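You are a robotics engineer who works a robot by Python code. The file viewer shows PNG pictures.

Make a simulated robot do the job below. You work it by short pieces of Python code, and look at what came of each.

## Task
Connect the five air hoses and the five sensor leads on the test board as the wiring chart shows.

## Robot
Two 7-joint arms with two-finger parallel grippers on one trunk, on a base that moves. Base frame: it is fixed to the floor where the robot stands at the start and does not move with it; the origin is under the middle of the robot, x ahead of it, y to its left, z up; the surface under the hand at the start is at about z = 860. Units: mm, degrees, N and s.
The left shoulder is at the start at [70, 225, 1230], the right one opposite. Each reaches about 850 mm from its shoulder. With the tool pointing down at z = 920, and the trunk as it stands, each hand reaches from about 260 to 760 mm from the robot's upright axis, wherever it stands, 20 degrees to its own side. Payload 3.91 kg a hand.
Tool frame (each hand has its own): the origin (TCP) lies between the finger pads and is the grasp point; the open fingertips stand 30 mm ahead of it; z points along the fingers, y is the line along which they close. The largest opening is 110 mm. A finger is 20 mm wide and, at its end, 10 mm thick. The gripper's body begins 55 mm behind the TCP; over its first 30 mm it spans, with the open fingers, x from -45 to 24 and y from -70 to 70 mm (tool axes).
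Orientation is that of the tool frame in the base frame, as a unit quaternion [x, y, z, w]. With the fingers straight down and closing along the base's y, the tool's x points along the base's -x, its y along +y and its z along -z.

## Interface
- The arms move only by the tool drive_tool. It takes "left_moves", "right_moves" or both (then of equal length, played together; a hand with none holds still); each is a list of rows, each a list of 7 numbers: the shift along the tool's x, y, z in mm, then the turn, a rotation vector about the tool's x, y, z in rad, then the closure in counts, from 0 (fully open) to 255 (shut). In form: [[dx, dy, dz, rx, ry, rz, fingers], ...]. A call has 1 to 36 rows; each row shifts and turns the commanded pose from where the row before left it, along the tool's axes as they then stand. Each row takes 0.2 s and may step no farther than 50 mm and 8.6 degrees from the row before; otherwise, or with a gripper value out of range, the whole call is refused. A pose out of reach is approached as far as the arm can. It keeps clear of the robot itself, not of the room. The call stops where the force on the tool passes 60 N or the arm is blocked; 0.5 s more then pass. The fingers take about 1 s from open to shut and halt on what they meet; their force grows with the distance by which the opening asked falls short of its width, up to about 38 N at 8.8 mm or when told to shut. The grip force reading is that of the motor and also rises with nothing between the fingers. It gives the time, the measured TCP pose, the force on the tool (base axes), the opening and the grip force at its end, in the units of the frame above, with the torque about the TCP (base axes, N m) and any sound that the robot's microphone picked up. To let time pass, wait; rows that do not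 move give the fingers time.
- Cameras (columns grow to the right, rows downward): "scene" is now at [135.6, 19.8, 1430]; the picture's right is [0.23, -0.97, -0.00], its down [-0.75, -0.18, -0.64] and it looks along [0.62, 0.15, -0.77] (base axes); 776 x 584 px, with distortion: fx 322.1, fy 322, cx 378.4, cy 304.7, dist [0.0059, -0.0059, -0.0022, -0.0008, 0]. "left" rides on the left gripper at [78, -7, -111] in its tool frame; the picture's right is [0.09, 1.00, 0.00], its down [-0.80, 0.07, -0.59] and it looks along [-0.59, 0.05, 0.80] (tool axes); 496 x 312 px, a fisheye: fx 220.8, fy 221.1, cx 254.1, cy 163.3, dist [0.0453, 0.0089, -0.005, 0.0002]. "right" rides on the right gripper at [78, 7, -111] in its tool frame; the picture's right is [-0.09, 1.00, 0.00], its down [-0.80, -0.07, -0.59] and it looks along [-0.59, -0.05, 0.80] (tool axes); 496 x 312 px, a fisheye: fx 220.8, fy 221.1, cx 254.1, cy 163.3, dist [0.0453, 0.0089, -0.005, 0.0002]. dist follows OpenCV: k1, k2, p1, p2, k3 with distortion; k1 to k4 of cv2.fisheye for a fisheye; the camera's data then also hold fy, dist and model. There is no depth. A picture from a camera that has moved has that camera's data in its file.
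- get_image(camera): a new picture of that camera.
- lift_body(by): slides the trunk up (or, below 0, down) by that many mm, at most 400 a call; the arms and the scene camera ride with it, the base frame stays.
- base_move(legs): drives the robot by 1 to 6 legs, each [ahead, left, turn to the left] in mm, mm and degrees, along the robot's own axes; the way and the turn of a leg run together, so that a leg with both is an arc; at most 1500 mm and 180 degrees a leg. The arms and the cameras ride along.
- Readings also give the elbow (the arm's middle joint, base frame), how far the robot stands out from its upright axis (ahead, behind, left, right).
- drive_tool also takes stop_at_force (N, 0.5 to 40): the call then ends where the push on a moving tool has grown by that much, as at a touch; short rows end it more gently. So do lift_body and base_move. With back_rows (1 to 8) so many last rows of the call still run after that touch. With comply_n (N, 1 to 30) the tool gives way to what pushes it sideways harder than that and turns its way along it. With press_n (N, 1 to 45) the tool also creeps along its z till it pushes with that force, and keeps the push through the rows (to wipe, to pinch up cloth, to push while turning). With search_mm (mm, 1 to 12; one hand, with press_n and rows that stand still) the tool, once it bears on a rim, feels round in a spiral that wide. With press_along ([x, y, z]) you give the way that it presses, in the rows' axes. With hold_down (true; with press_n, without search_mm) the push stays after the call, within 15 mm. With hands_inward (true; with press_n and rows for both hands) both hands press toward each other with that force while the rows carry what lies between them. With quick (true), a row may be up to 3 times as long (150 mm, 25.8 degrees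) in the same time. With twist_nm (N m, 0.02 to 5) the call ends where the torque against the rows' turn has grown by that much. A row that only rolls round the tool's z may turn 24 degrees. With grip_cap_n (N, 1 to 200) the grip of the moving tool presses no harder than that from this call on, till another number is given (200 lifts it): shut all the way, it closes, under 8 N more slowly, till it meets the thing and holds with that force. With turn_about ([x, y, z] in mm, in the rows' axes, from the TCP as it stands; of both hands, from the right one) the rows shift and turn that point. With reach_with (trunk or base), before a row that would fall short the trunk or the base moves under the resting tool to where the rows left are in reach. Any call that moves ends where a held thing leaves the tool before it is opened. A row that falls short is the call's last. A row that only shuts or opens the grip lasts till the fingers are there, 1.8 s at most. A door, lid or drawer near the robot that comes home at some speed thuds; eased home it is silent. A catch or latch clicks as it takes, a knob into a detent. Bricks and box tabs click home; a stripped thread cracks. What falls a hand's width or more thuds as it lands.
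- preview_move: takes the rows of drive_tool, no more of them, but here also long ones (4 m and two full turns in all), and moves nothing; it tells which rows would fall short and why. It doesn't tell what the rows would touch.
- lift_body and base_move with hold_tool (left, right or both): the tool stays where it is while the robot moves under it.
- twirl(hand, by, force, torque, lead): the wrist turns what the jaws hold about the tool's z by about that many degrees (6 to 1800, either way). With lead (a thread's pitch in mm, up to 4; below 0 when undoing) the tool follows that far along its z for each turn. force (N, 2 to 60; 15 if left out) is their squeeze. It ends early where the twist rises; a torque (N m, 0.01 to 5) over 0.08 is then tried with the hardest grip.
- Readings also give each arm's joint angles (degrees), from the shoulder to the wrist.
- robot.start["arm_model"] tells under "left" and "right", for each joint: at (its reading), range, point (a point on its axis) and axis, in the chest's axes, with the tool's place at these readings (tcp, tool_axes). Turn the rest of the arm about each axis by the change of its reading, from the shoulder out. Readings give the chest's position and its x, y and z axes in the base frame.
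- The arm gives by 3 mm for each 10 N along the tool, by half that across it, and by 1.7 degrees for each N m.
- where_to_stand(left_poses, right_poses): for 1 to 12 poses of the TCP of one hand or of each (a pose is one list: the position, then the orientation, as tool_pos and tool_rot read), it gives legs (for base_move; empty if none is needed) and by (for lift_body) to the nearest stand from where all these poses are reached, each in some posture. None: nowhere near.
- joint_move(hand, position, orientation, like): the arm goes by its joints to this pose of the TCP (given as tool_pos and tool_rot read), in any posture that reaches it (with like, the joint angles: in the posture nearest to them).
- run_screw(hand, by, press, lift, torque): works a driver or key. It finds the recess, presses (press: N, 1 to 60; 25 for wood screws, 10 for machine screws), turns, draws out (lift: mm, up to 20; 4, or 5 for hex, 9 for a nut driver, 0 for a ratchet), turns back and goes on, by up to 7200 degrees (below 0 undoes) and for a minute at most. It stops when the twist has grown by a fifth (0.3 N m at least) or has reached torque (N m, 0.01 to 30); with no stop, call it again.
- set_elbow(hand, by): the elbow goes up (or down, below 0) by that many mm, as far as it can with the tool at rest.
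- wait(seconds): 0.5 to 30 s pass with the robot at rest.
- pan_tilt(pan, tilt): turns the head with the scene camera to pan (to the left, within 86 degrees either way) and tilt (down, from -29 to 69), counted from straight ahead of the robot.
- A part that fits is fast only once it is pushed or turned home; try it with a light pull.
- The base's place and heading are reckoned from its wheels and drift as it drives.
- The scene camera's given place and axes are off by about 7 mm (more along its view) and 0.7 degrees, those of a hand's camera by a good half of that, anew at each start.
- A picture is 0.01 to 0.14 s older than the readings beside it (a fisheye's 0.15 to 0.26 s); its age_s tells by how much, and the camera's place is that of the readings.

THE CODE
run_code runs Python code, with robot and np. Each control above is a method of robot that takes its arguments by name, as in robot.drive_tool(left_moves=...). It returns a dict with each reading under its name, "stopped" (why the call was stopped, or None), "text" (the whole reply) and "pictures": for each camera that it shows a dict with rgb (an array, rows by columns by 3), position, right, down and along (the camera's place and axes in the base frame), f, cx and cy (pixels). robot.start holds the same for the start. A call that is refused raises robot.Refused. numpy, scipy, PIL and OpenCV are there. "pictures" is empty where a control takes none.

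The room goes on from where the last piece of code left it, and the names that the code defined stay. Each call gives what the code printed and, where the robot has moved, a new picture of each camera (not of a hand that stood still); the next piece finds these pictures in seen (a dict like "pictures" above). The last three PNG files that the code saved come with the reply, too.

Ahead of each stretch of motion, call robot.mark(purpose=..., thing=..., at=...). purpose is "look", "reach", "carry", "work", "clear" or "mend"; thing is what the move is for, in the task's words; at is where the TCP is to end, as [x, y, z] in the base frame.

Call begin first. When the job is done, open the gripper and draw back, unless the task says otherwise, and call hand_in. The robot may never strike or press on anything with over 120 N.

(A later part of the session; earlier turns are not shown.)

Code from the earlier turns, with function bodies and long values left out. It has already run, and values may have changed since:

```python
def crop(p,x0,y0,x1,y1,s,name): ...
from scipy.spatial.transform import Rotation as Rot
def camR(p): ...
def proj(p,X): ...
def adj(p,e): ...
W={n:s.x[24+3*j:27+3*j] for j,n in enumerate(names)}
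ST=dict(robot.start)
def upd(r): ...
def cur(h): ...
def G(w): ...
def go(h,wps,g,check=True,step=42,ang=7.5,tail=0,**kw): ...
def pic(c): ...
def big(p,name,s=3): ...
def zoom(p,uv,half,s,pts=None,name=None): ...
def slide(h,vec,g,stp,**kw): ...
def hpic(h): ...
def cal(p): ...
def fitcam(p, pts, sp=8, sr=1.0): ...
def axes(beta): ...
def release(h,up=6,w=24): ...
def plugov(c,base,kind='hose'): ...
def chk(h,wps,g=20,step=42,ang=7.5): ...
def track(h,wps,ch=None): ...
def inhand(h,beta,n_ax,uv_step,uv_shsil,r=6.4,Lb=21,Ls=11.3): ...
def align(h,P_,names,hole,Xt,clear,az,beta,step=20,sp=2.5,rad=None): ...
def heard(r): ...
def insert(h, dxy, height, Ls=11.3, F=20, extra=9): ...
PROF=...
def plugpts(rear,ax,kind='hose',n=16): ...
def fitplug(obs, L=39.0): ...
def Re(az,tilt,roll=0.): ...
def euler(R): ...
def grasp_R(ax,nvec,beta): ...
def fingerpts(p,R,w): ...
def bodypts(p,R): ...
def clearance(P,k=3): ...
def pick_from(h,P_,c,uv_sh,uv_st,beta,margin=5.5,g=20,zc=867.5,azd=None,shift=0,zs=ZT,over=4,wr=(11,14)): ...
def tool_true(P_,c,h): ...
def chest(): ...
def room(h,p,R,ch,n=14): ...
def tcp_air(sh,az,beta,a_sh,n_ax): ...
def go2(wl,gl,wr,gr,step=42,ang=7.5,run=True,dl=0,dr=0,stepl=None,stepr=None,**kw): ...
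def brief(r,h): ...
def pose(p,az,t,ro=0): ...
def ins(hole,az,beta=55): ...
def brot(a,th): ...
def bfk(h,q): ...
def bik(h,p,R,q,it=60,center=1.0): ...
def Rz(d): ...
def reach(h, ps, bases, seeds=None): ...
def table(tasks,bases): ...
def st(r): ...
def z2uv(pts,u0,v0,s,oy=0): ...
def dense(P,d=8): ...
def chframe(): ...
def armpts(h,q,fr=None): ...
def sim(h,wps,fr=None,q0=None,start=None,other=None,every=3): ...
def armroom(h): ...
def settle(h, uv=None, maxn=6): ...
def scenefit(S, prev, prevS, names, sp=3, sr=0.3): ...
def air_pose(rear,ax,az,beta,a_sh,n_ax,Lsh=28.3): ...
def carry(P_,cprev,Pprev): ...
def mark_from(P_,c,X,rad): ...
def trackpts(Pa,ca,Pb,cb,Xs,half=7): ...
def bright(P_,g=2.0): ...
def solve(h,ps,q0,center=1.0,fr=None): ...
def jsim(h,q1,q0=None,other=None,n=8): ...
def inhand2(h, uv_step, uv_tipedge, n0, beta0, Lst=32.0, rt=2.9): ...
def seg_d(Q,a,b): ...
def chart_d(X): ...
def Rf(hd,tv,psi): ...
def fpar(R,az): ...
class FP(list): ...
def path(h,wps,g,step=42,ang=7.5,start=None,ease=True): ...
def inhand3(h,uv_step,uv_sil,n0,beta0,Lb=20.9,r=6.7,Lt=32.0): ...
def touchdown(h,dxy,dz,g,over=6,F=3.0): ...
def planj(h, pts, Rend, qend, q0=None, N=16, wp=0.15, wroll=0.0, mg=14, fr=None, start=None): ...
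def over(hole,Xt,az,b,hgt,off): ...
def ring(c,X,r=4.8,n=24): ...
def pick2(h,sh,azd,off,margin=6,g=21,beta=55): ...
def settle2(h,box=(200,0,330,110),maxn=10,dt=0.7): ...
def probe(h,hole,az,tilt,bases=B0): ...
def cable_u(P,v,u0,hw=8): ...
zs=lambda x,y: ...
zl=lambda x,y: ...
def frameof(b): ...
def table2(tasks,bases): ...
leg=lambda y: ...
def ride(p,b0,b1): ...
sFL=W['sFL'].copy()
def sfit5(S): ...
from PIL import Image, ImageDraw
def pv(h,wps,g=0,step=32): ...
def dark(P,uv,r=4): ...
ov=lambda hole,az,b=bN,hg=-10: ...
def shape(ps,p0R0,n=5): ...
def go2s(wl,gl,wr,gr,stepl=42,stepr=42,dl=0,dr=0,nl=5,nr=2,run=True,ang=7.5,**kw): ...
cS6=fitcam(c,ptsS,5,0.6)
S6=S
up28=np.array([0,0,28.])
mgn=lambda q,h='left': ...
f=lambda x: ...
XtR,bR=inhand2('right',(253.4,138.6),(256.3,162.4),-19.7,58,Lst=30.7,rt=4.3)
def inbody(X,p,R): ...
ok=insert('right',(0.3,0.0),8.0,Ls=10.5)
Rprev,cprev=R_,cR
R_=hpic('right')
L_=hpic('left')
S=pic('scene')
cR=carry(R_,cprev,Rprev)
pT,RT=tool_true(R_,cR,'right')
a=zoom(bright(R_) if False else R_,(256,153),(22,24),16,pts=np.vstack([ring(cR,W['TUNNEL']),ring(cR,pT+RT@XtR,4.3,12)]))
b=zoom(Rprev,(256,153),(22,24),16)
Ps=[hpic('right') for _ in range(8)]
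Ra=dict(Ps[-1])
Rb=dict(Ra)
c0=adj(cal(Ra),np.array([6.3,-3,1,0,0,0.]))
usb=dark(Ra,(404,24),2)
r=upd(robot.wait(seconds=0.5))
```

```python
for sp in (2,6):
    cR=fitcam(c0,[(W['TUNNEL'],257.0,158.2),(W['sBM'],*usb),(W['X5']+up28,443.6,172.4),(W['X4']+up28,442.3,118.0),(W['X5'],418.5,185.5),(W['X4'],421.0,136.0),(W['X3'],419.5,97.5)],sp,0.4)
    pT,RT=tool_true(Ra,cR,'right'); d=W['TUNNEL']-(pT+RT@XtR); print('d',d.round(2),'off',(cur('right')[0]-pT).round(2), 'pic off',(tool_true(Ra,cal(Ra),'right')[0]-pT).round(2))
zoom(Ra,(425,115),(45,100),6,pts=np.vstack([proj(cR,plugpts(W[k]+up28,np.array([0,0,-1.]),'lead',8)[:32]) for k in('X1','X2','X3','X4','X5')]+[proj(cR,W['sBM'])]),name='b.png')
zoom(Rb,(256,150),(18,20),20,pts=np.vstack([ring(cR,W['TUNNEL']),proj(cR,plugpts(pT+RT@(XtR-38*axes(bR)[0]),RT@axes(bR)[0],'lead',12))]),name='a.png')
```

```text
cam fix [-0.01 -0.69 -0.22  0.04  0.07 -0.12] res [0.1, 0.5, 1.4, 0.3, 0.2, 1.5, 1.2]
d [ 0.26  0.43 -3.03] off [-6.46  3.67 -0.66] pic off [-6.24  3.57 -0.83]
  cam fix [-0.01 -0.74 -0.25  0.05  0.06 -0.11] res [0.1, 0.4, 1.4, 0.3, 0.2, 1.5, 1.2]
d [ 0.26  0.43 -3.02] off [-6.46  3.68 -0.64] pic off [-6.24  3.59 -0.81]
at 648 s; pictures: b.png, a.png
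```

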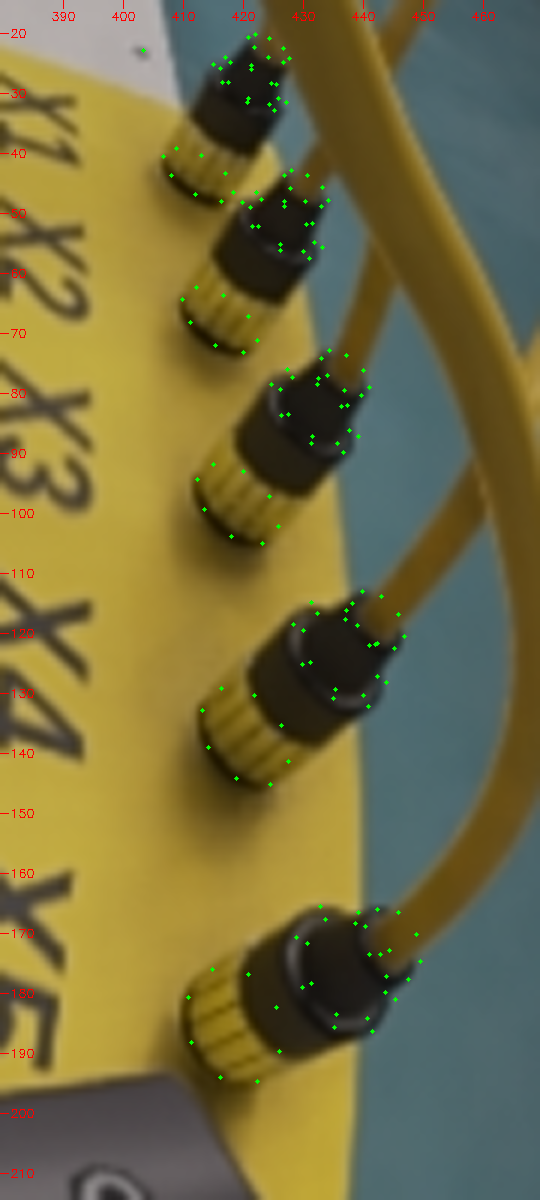

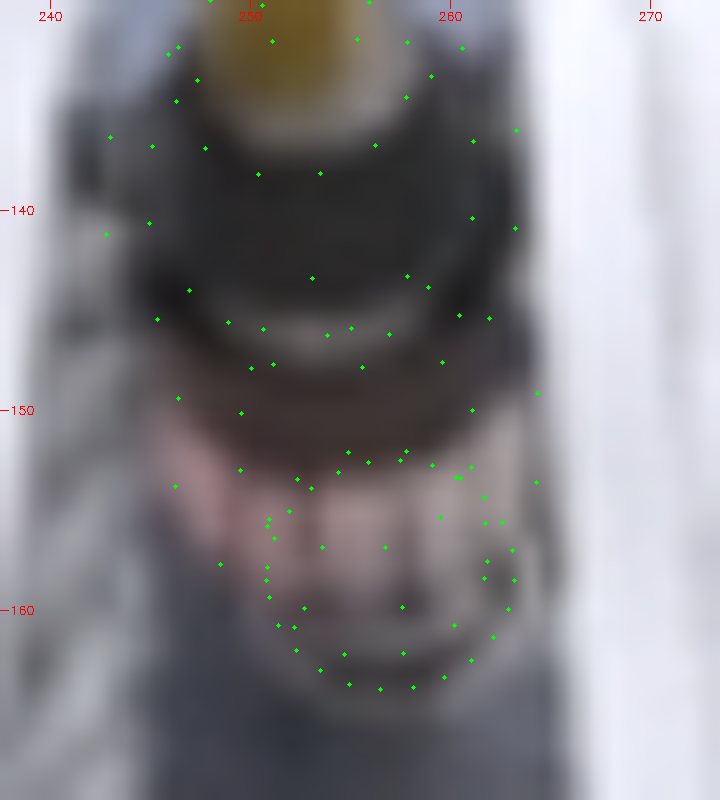

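```python
robot.mark(purpose='mend',thing='sensor lead TUNNEL-X5: plug off the rim into TUNNEL',at=[651.7,-298,934])
p,R=cur('right'); z0=p[2]; down=lambda d_: [float(v) for v in R.T@np.array(d_,float)]+[0.,0.,0.,255.]
rows=[down([0.7,-0.8,0.3]),down([0,0,-0.8])]+[down([0,0,-1.5])]*5
r=upd(robot.drive_tool(right_moves=rows,stop_at_force=7)); brief(r,'right'); print('went',round(z0-cur('right')[0][2],1))
R_=hpic('right'); Rb=dict(R_); Rb['rgb']=np.clip(R_['rgb'].astype(float)*2.8,0,255).astype(np.uint8); zoom(Rb,(256,152),(18,20),20,name='a.png')
```

```text
t=650.3 right p=[ 652.  -297.3  938. ] az=112.8 tilt=57.6 roll=-0.4 F=[1.8, 2.8, 0.0] w=12.5 gf=37.7 q=[68.1, 54.3, -128.6, 74.1, -12.3, 56.0, -156.4] elbow=[547.6, -532.7, 1353.0] stop=stopped in row 7 (right hand): the force on the tool changed by as much as was asked; the commanded pose now lies on the row's line, as far along as the tool got
   > stopped in row 7 (right hand): the force on the tool changed by as much as was asked; the commanded pose now lies on the row's line, as far along as the tool got
went 7.1
at 650 s; pictures: scene, right, a.png
```

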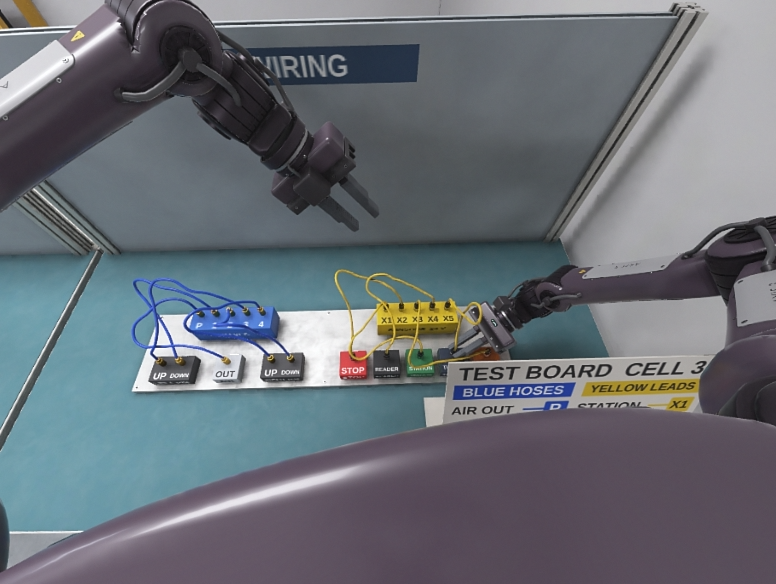

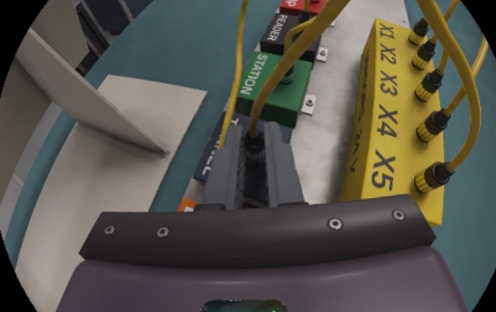

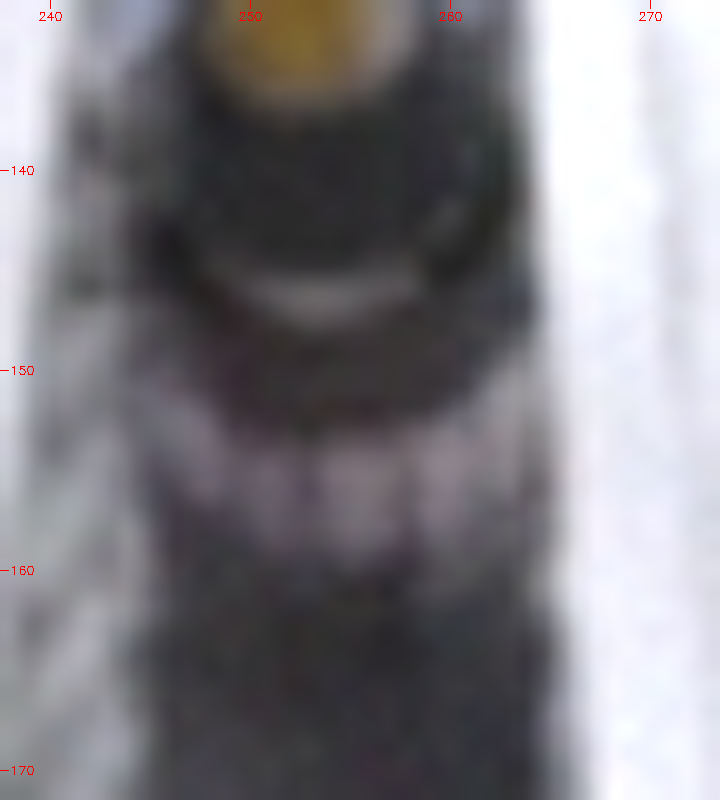

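```python
robot.mark(purpose='work',thing='sensor lead TUNNEL-X5: push home in TUNNEL',at=[652,-297,933])
r=slide('right',[0,0,-15],0,2.0,stop_at_force=20); print('went',round(z0-cur('right')[0][2],1),heard(r))
```

```text
t=652.4 right p=[ 653.  -299.   934.9] az=113.0 tilt=58.4 roll=0.3 F=[-0.6, 1.0, 2.3] w=12.5 gf=38.1 q=[66.9, 52.8, -128.4, 71.7, -11.7, 57.8, -156.3] elbow=[550.2, -523.3, 1349.4] stop=stopped in row 8 (right hand): the force on the tool changed by as much as was asked; the commanded pose now lies on the row's line, as far along as the tool got
   > heard: snap
   > stopped in row 8 (right hand): the force on the tool changed by as much as was asked; the commanded pose now lies on the row's line, as far along as the tool got
went 10.2 ['heard: snap']
at 652 s; pictures: scene, right
```

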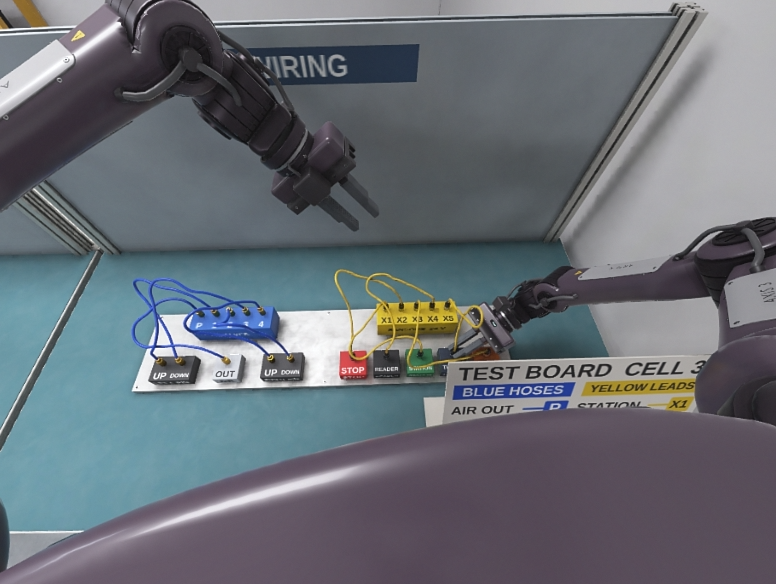

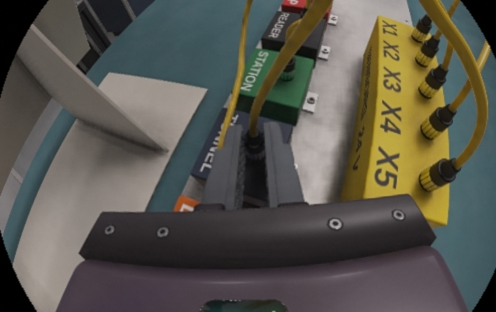

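```python
robot.mark(purpose='clear',thing='sensor lead TUNNEL-X5: let go at TUNNEL',at=[653,-299,936])
r=release('right',up=1,w=26)
L_=hpic('left'); S=pic('scene'); R_=hpic('right')
zoom(L_,(250,68),(50,50),9,name='b.png'); zoom(S,(480,325),(50,45),10,name='c.png'); print(R_['position'].round())
```

```text
t=653.5 right p=[ 651.7 -299.8  934.5] az=112.6 tilt=57.2 roll=0.6 F=[0.5, 0.1, -0.4] w=26.5 gf=0.1 q=[67.7, 53.2, -129.0, 72.9, -12.3, 56.3, -156.4] elbow=[550.5, -528.6, 1350.1] stop=None
[ 679. -344. 1062.]
at 653 s; pictures: scene, right, b.png, c.png
```

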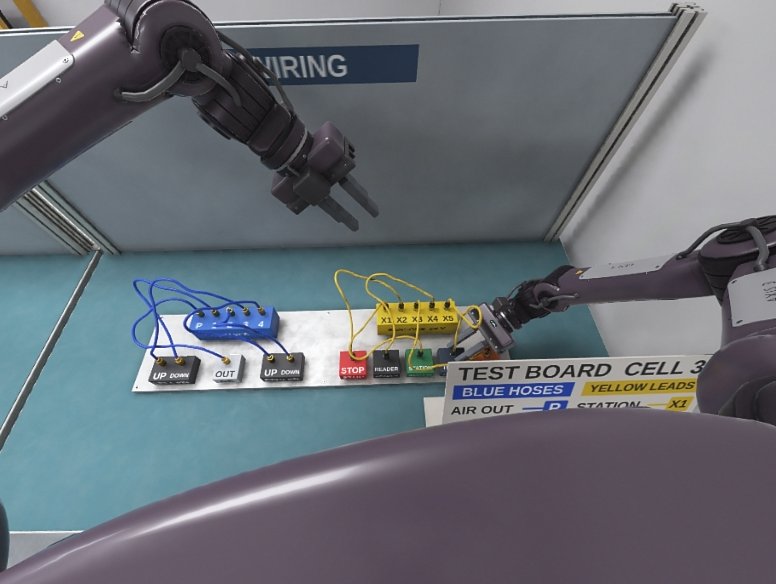

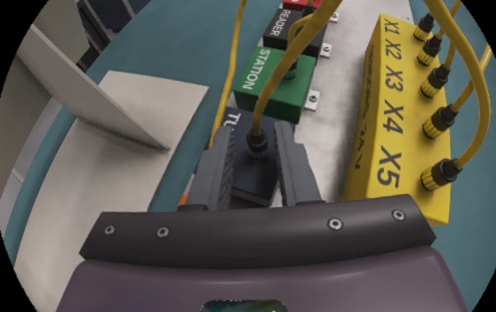

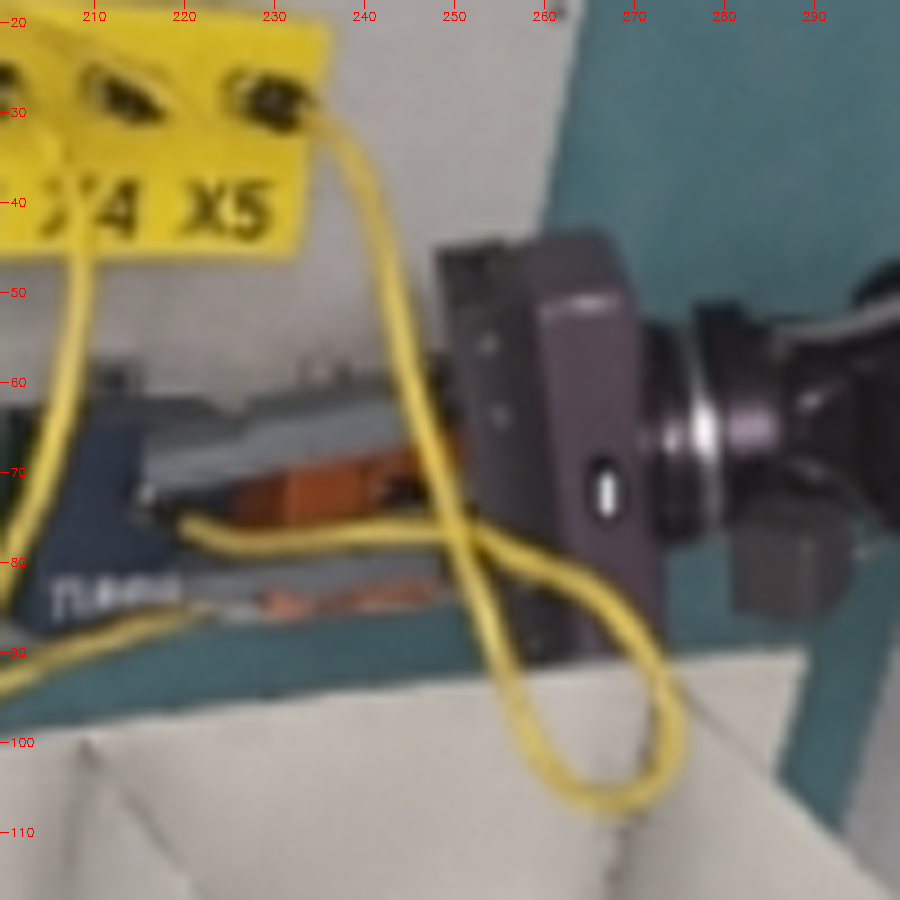

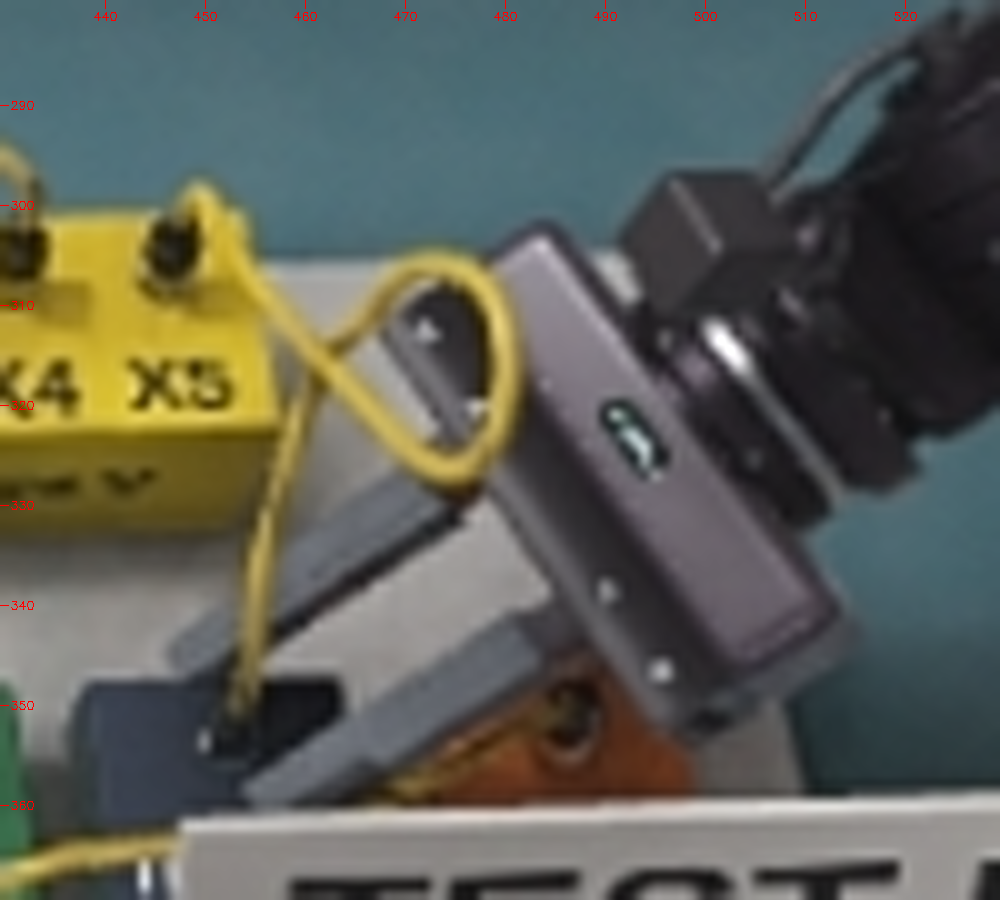

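```python
pR,RRr=cur('right')
wr=[(pR-RRr[:,2]*50+[0,0,3],112,57),((715,-372,1010),104,57),((765,-385,1075),96,57)]
QR=sim('right',wr,every=1)
robot.mark(purpose='clear',thing='hands clear of the test board',at=[765,-385,1075])
r=go('right',wr,26,step=30)
upd(robot.wait(seconds=2))
S=pic('scene'); R_=hpic('right'); L_=hpic('left')
crop(S,110,240,540,410,3.5,'a.png'); big(R_,'b.png',3); crop(L_,0,0,300,160,5,'c.png')
```

```text
0 [ 657. -318.  947.] [  71.   56. -131.   74.  -14.   58. -158.] err 0.0 elb [ 553. -537. 1360.] chart 66 wall 260 hoses 1 other nan
1 [ 675. -346.  973.] [  76.   59. -133.   74.  -17.   61. -159.] err 0.0 elb [ 547. -548. 1378.] chart 79 wall 246 hoses 16 other nan
2 [ 702. -366.  997.] [  79.   62. -131.   73.  -19.   63. -156.] err 0.0 elb [ 538. -559. 1388.] chart 68 wall 230 hoses 54 other nan
3 [ 729. -377. 1027.] [  82.   65. -129.   73.  -22.   63. -153.] err 0.0 elb [ 529. -567. 1398.] chart 60 wall 211 hoses 95 other nan
4 [ 754. -384. 1060.] [  85.   67. -126.   74.  -26.   63. -151.] err 0.0 elb [ 522. -574. 1409.] chart 53 wall 194 hoses 137 other nan
5 [ 765. -385. 1075.] [  87.   68. -125.   74.  -29.   63. -151.] err 0.0 elb [ 519. -576. 1412.] chart 51 wall 186 hoses 156 other nan
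t=655.4 right p=[ 764.4 -385.2 1073.4] az=96.0 tilt=57.1 roll=-0.2 F=[0.1, -0.4, 0.6] w=26.5 gf=0.0 q=[88.2, 68.1, -127.7, 74.3, -24.4, 62.8, -148.0] elbow=[509.9, -574.1, 1416.8] stop=None
at 657 s; pictures: scene, right, a.png, b.png, c.png
```

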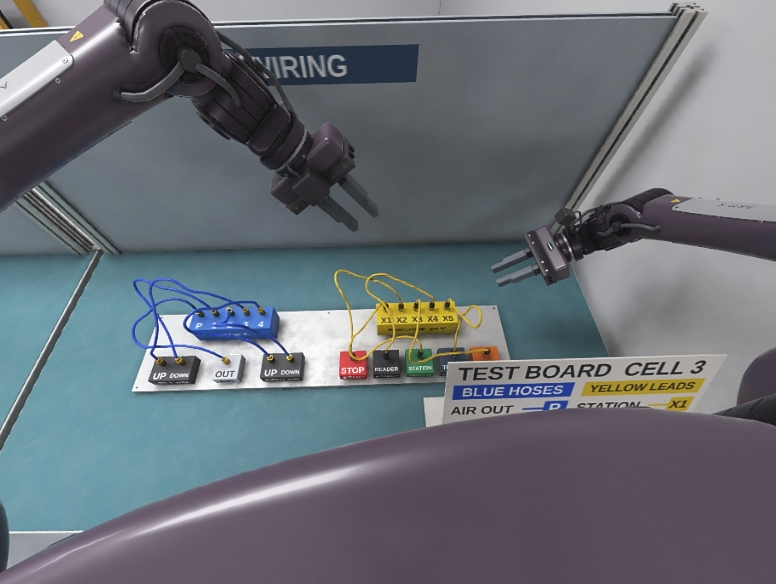

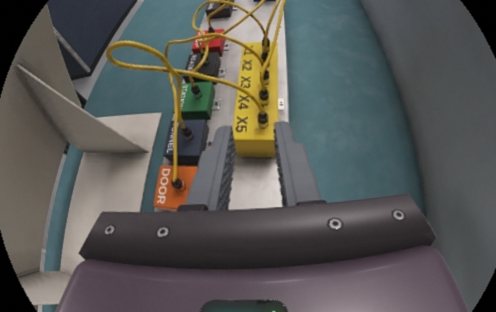

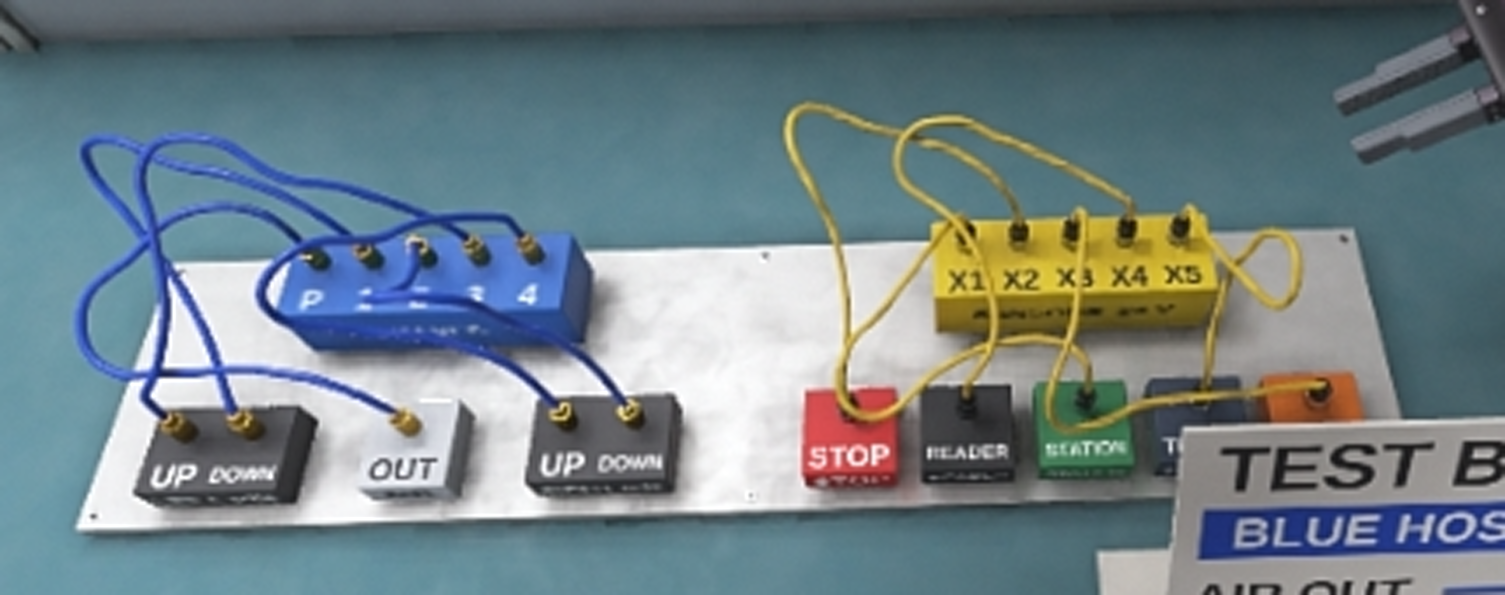

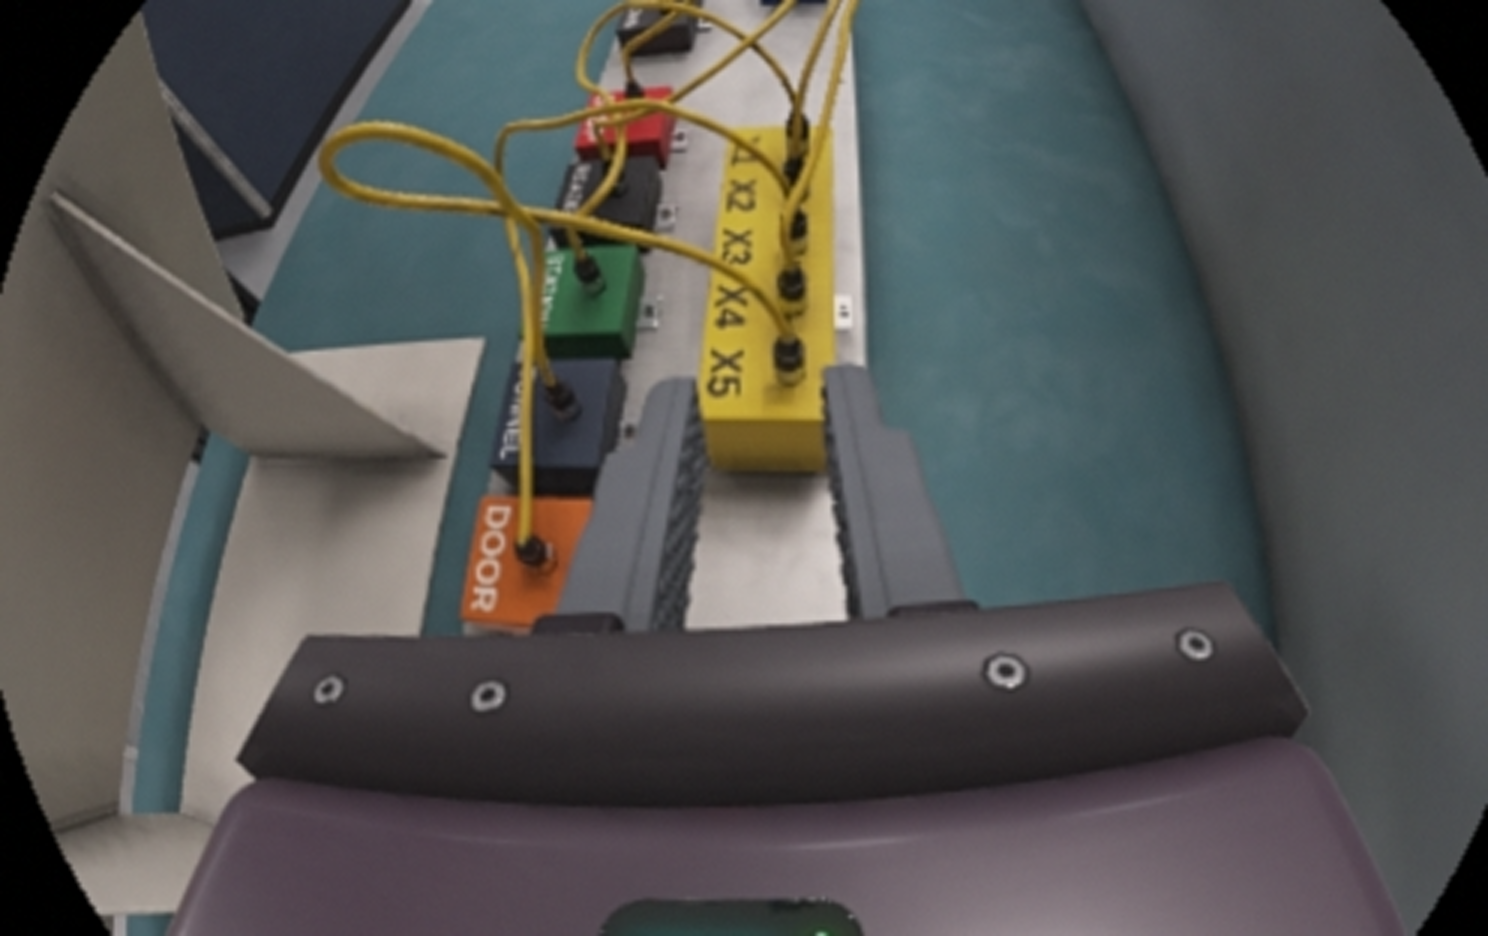

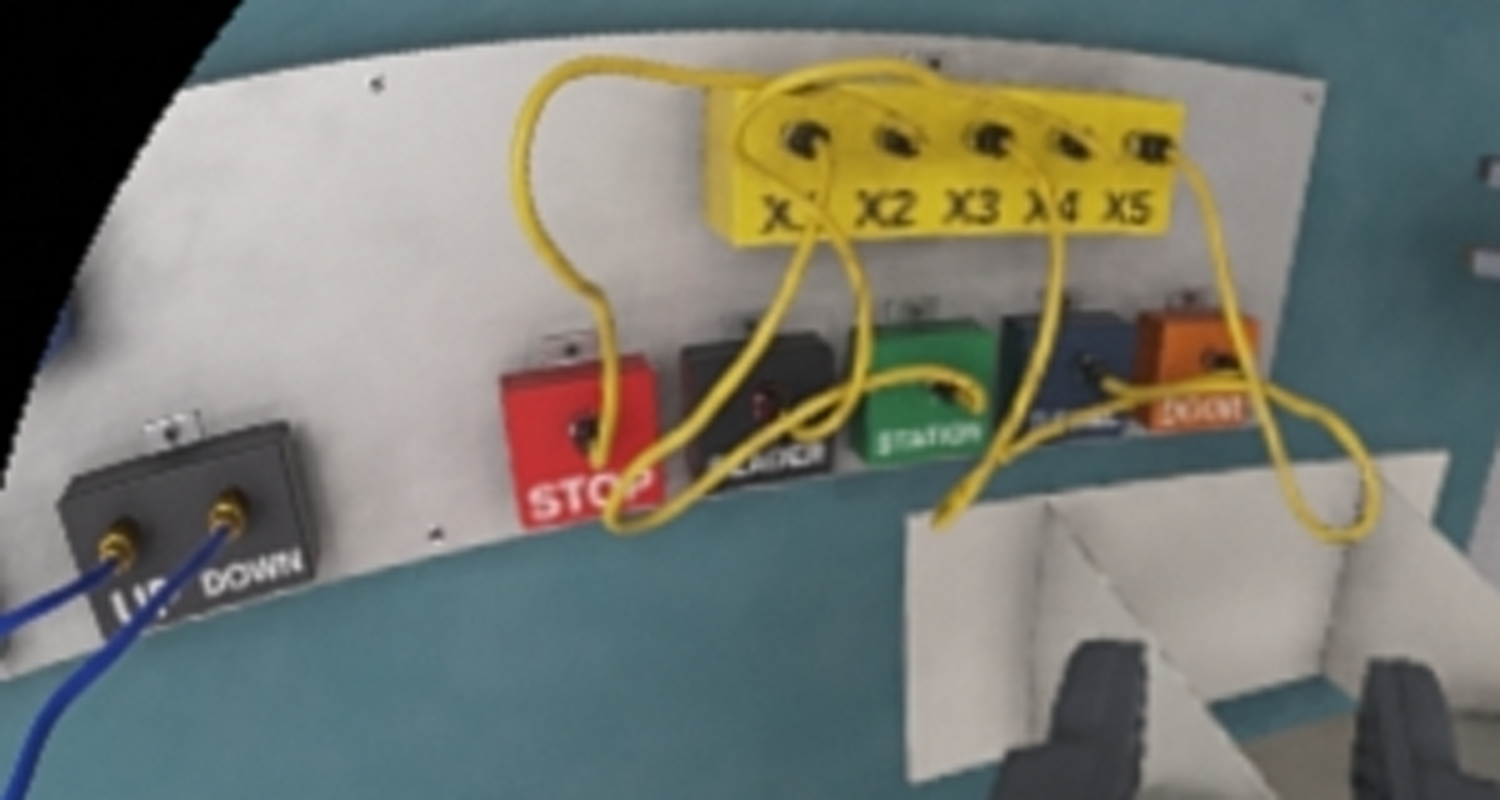

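```python
S0=robot.start['pictures']['scene']; big(S0,'a.png',2)
Ss=[pic('scene') for _ in range(6)]; Sa=dict(Ss[-1]); Sa['rgb']=np.mean([p['rgb'].astype(float) for p in Ss],0).astype(np.uint8)
e=np.r_[cS6['position']-S6['position'],np.degrees(Rot.from_matrix(camR(cS6).T@camR(S6)).as_rotvec())]; c=adj(Sa,e)
c=fitcam(c,[(X_,*dark(Sa,proj(c,X_),2)) for X_ in (sFL,W['sBM'],W['sBR'])],3,0.3)
print(PROF['hose'])
rows_=[]
for names,kind,Lr in ((['LU','LD','AIR','RU','RD'],'hose',27.5),(['P','1','2','3','4'],'hose',27.5),(['STOP','READER','STATION','TUNNEL','DOOR'],'lead',28),(['X1','X2','X3','X4','X5'],'lead',28)):
    rows_.append(np.hstack([zoom(Sa,proj(c,W[k]+[0,0,12]),11,11,pts=np.vstack([proj(c,W[k]+[0,0,Lr]),ring(c,W[k],6.7,10)])) for k in names]))
Image.fromarray(np.vstack(rows_)).save('b.png')
print(ST['left_width'],ST['right_width'],ST['left_ft_force'],ST['right_ft_force'])
```

```text
cam fix [-0.1   0.47 -0.41 -0.03 -0.   -0.02] res [0.1, 0.2, 0.1]
[(0, 4.8), (7.6, 5.2), (7.6, 6.9), (28.5, 6.9), (28.5, 2.9), (39.6, 2.9)]
29.9 26.5 [-0.7, -0.2, -0.5] [0.1, 0.1, -0.3]
at 657 s; pictures: a.png, b.png
```

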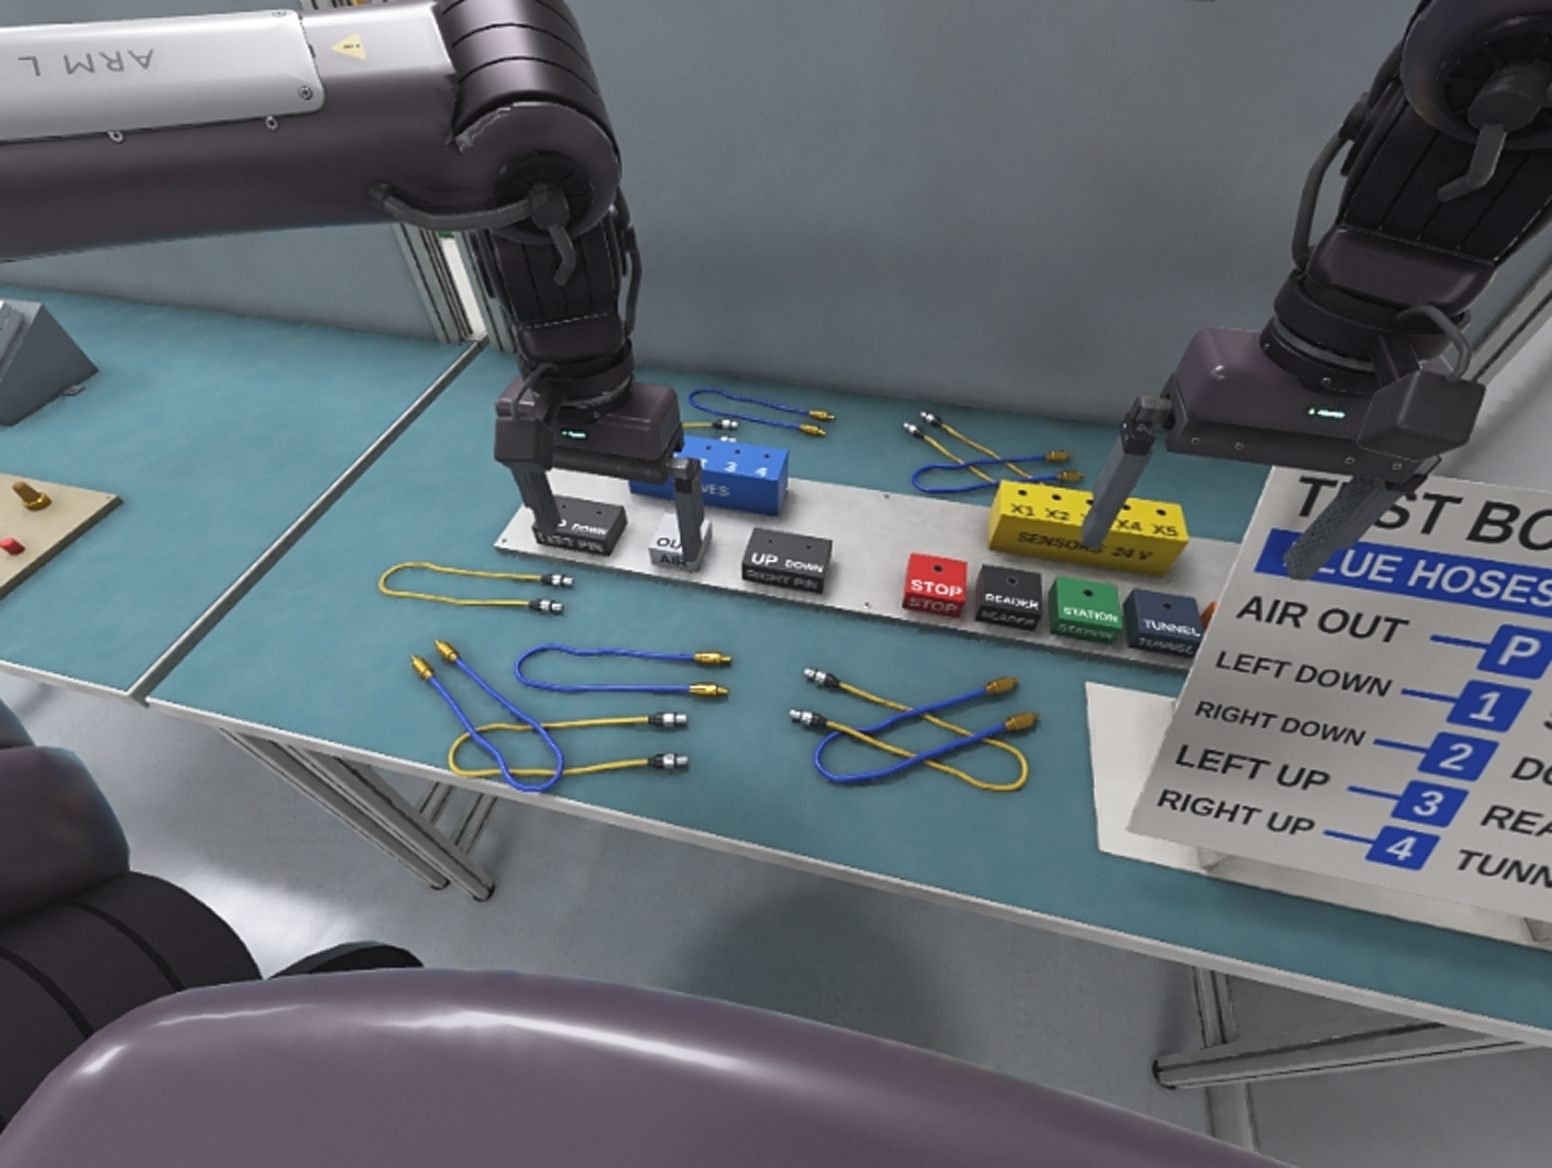

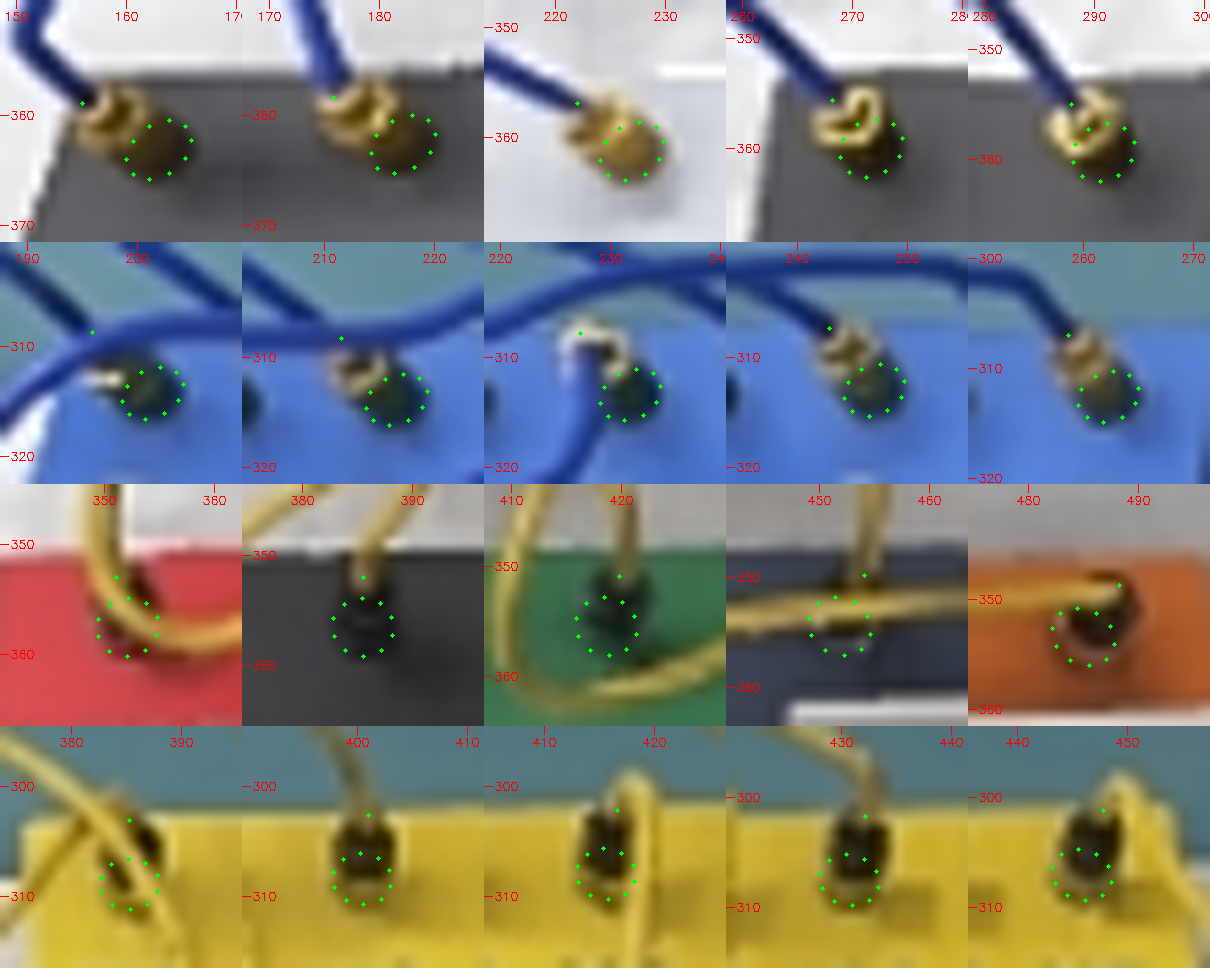

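```python
wr=[((790,-385,1150),92,56)]
QR=sim('right',wr,every=1)
robot.mark(purpose='clear',thing='hands open and clear of the test board',at=[790,-385,1150])
r=go2(None,110,wr,110,stepr=20)
upd(robot.wait(seconds=1)); print(ST['left_width'],ST['right_width'])
S=pic('scene'); crop(S,110,240,540,410,3.5,'a.png')
```

```text
0 [ 770. -385. 1096.] [  91.   70. -126.   76.  -31.   62. -149.] err 0.0 elb [ 512. -582. 1422.] chart 45 wall 183 hoses 171 other nan
1 [ 784. -385. 1133.] [  95.   72. -123.   78.  -38.   60. -150.] err 0.0 elb [ 505. -587. 1431.] chart 40 wall 173 hoses 189 other nan
2 [ 790. -385. 1150.] [  97.   72. -120.   78.  -42.   60. -150.] err 0.0 elb [ 503. -588. 1434.] chart 39 wall 169 hoses 199 other nan
5 every row is in reach
t=658.9 left p=[ 720.7  -70.4 1299.9] az=2.8 tilt=-5.2 roll=-37.7 F=[0.4, 0.0, 0.2] w=110.0 gf=0.0 q=[94.1, 27.8, -80.7, 89.3, -70.4, 27.6, -25.8] elbow=[505.7, 278.8, 1458.4] stop=None
t=658.9 right p=[ 791.3 -386.9 1149.8] az=92.3 tilt=56.2 roll=-0.5 F=[0.1, -0.5, 0.5] w=109.8 gf=0.2 q=[101.0, 71.6, -127.7, 78.1, -35.4, 60.8, -146.1] elbow=[498.8, -584.7, 1445.7] stop=None
110.0 109.8
at 660 s; pictures: scene, right, left, a.png
```

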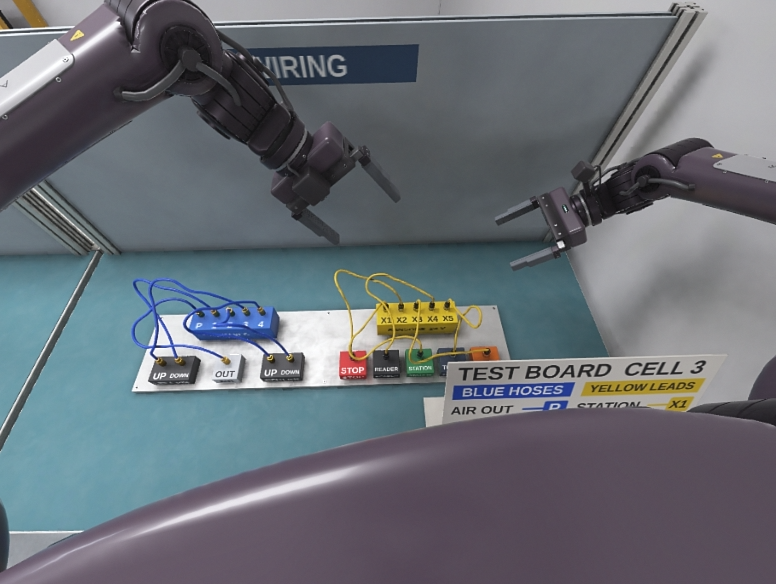

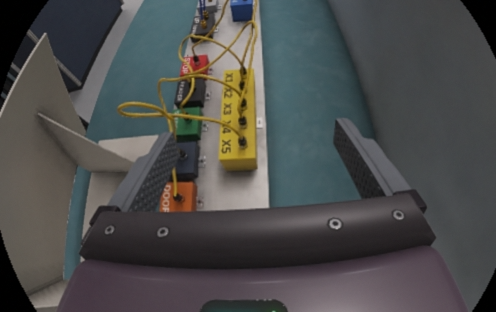

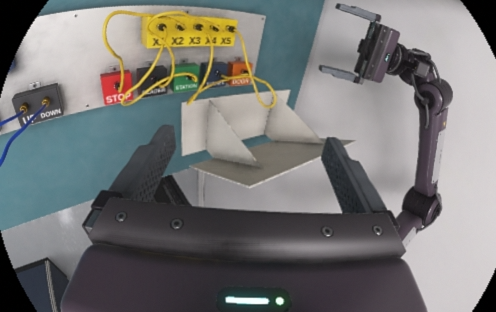

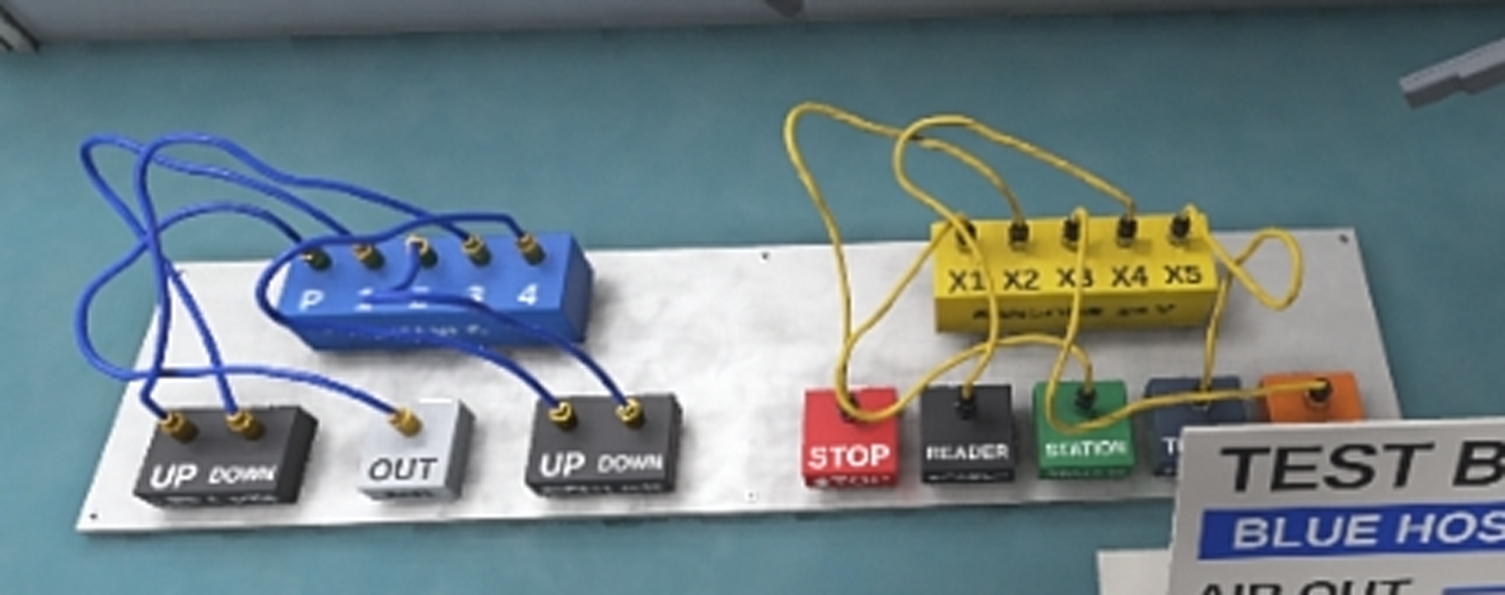

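Request:
hand_in()

```text
Handed in.
```

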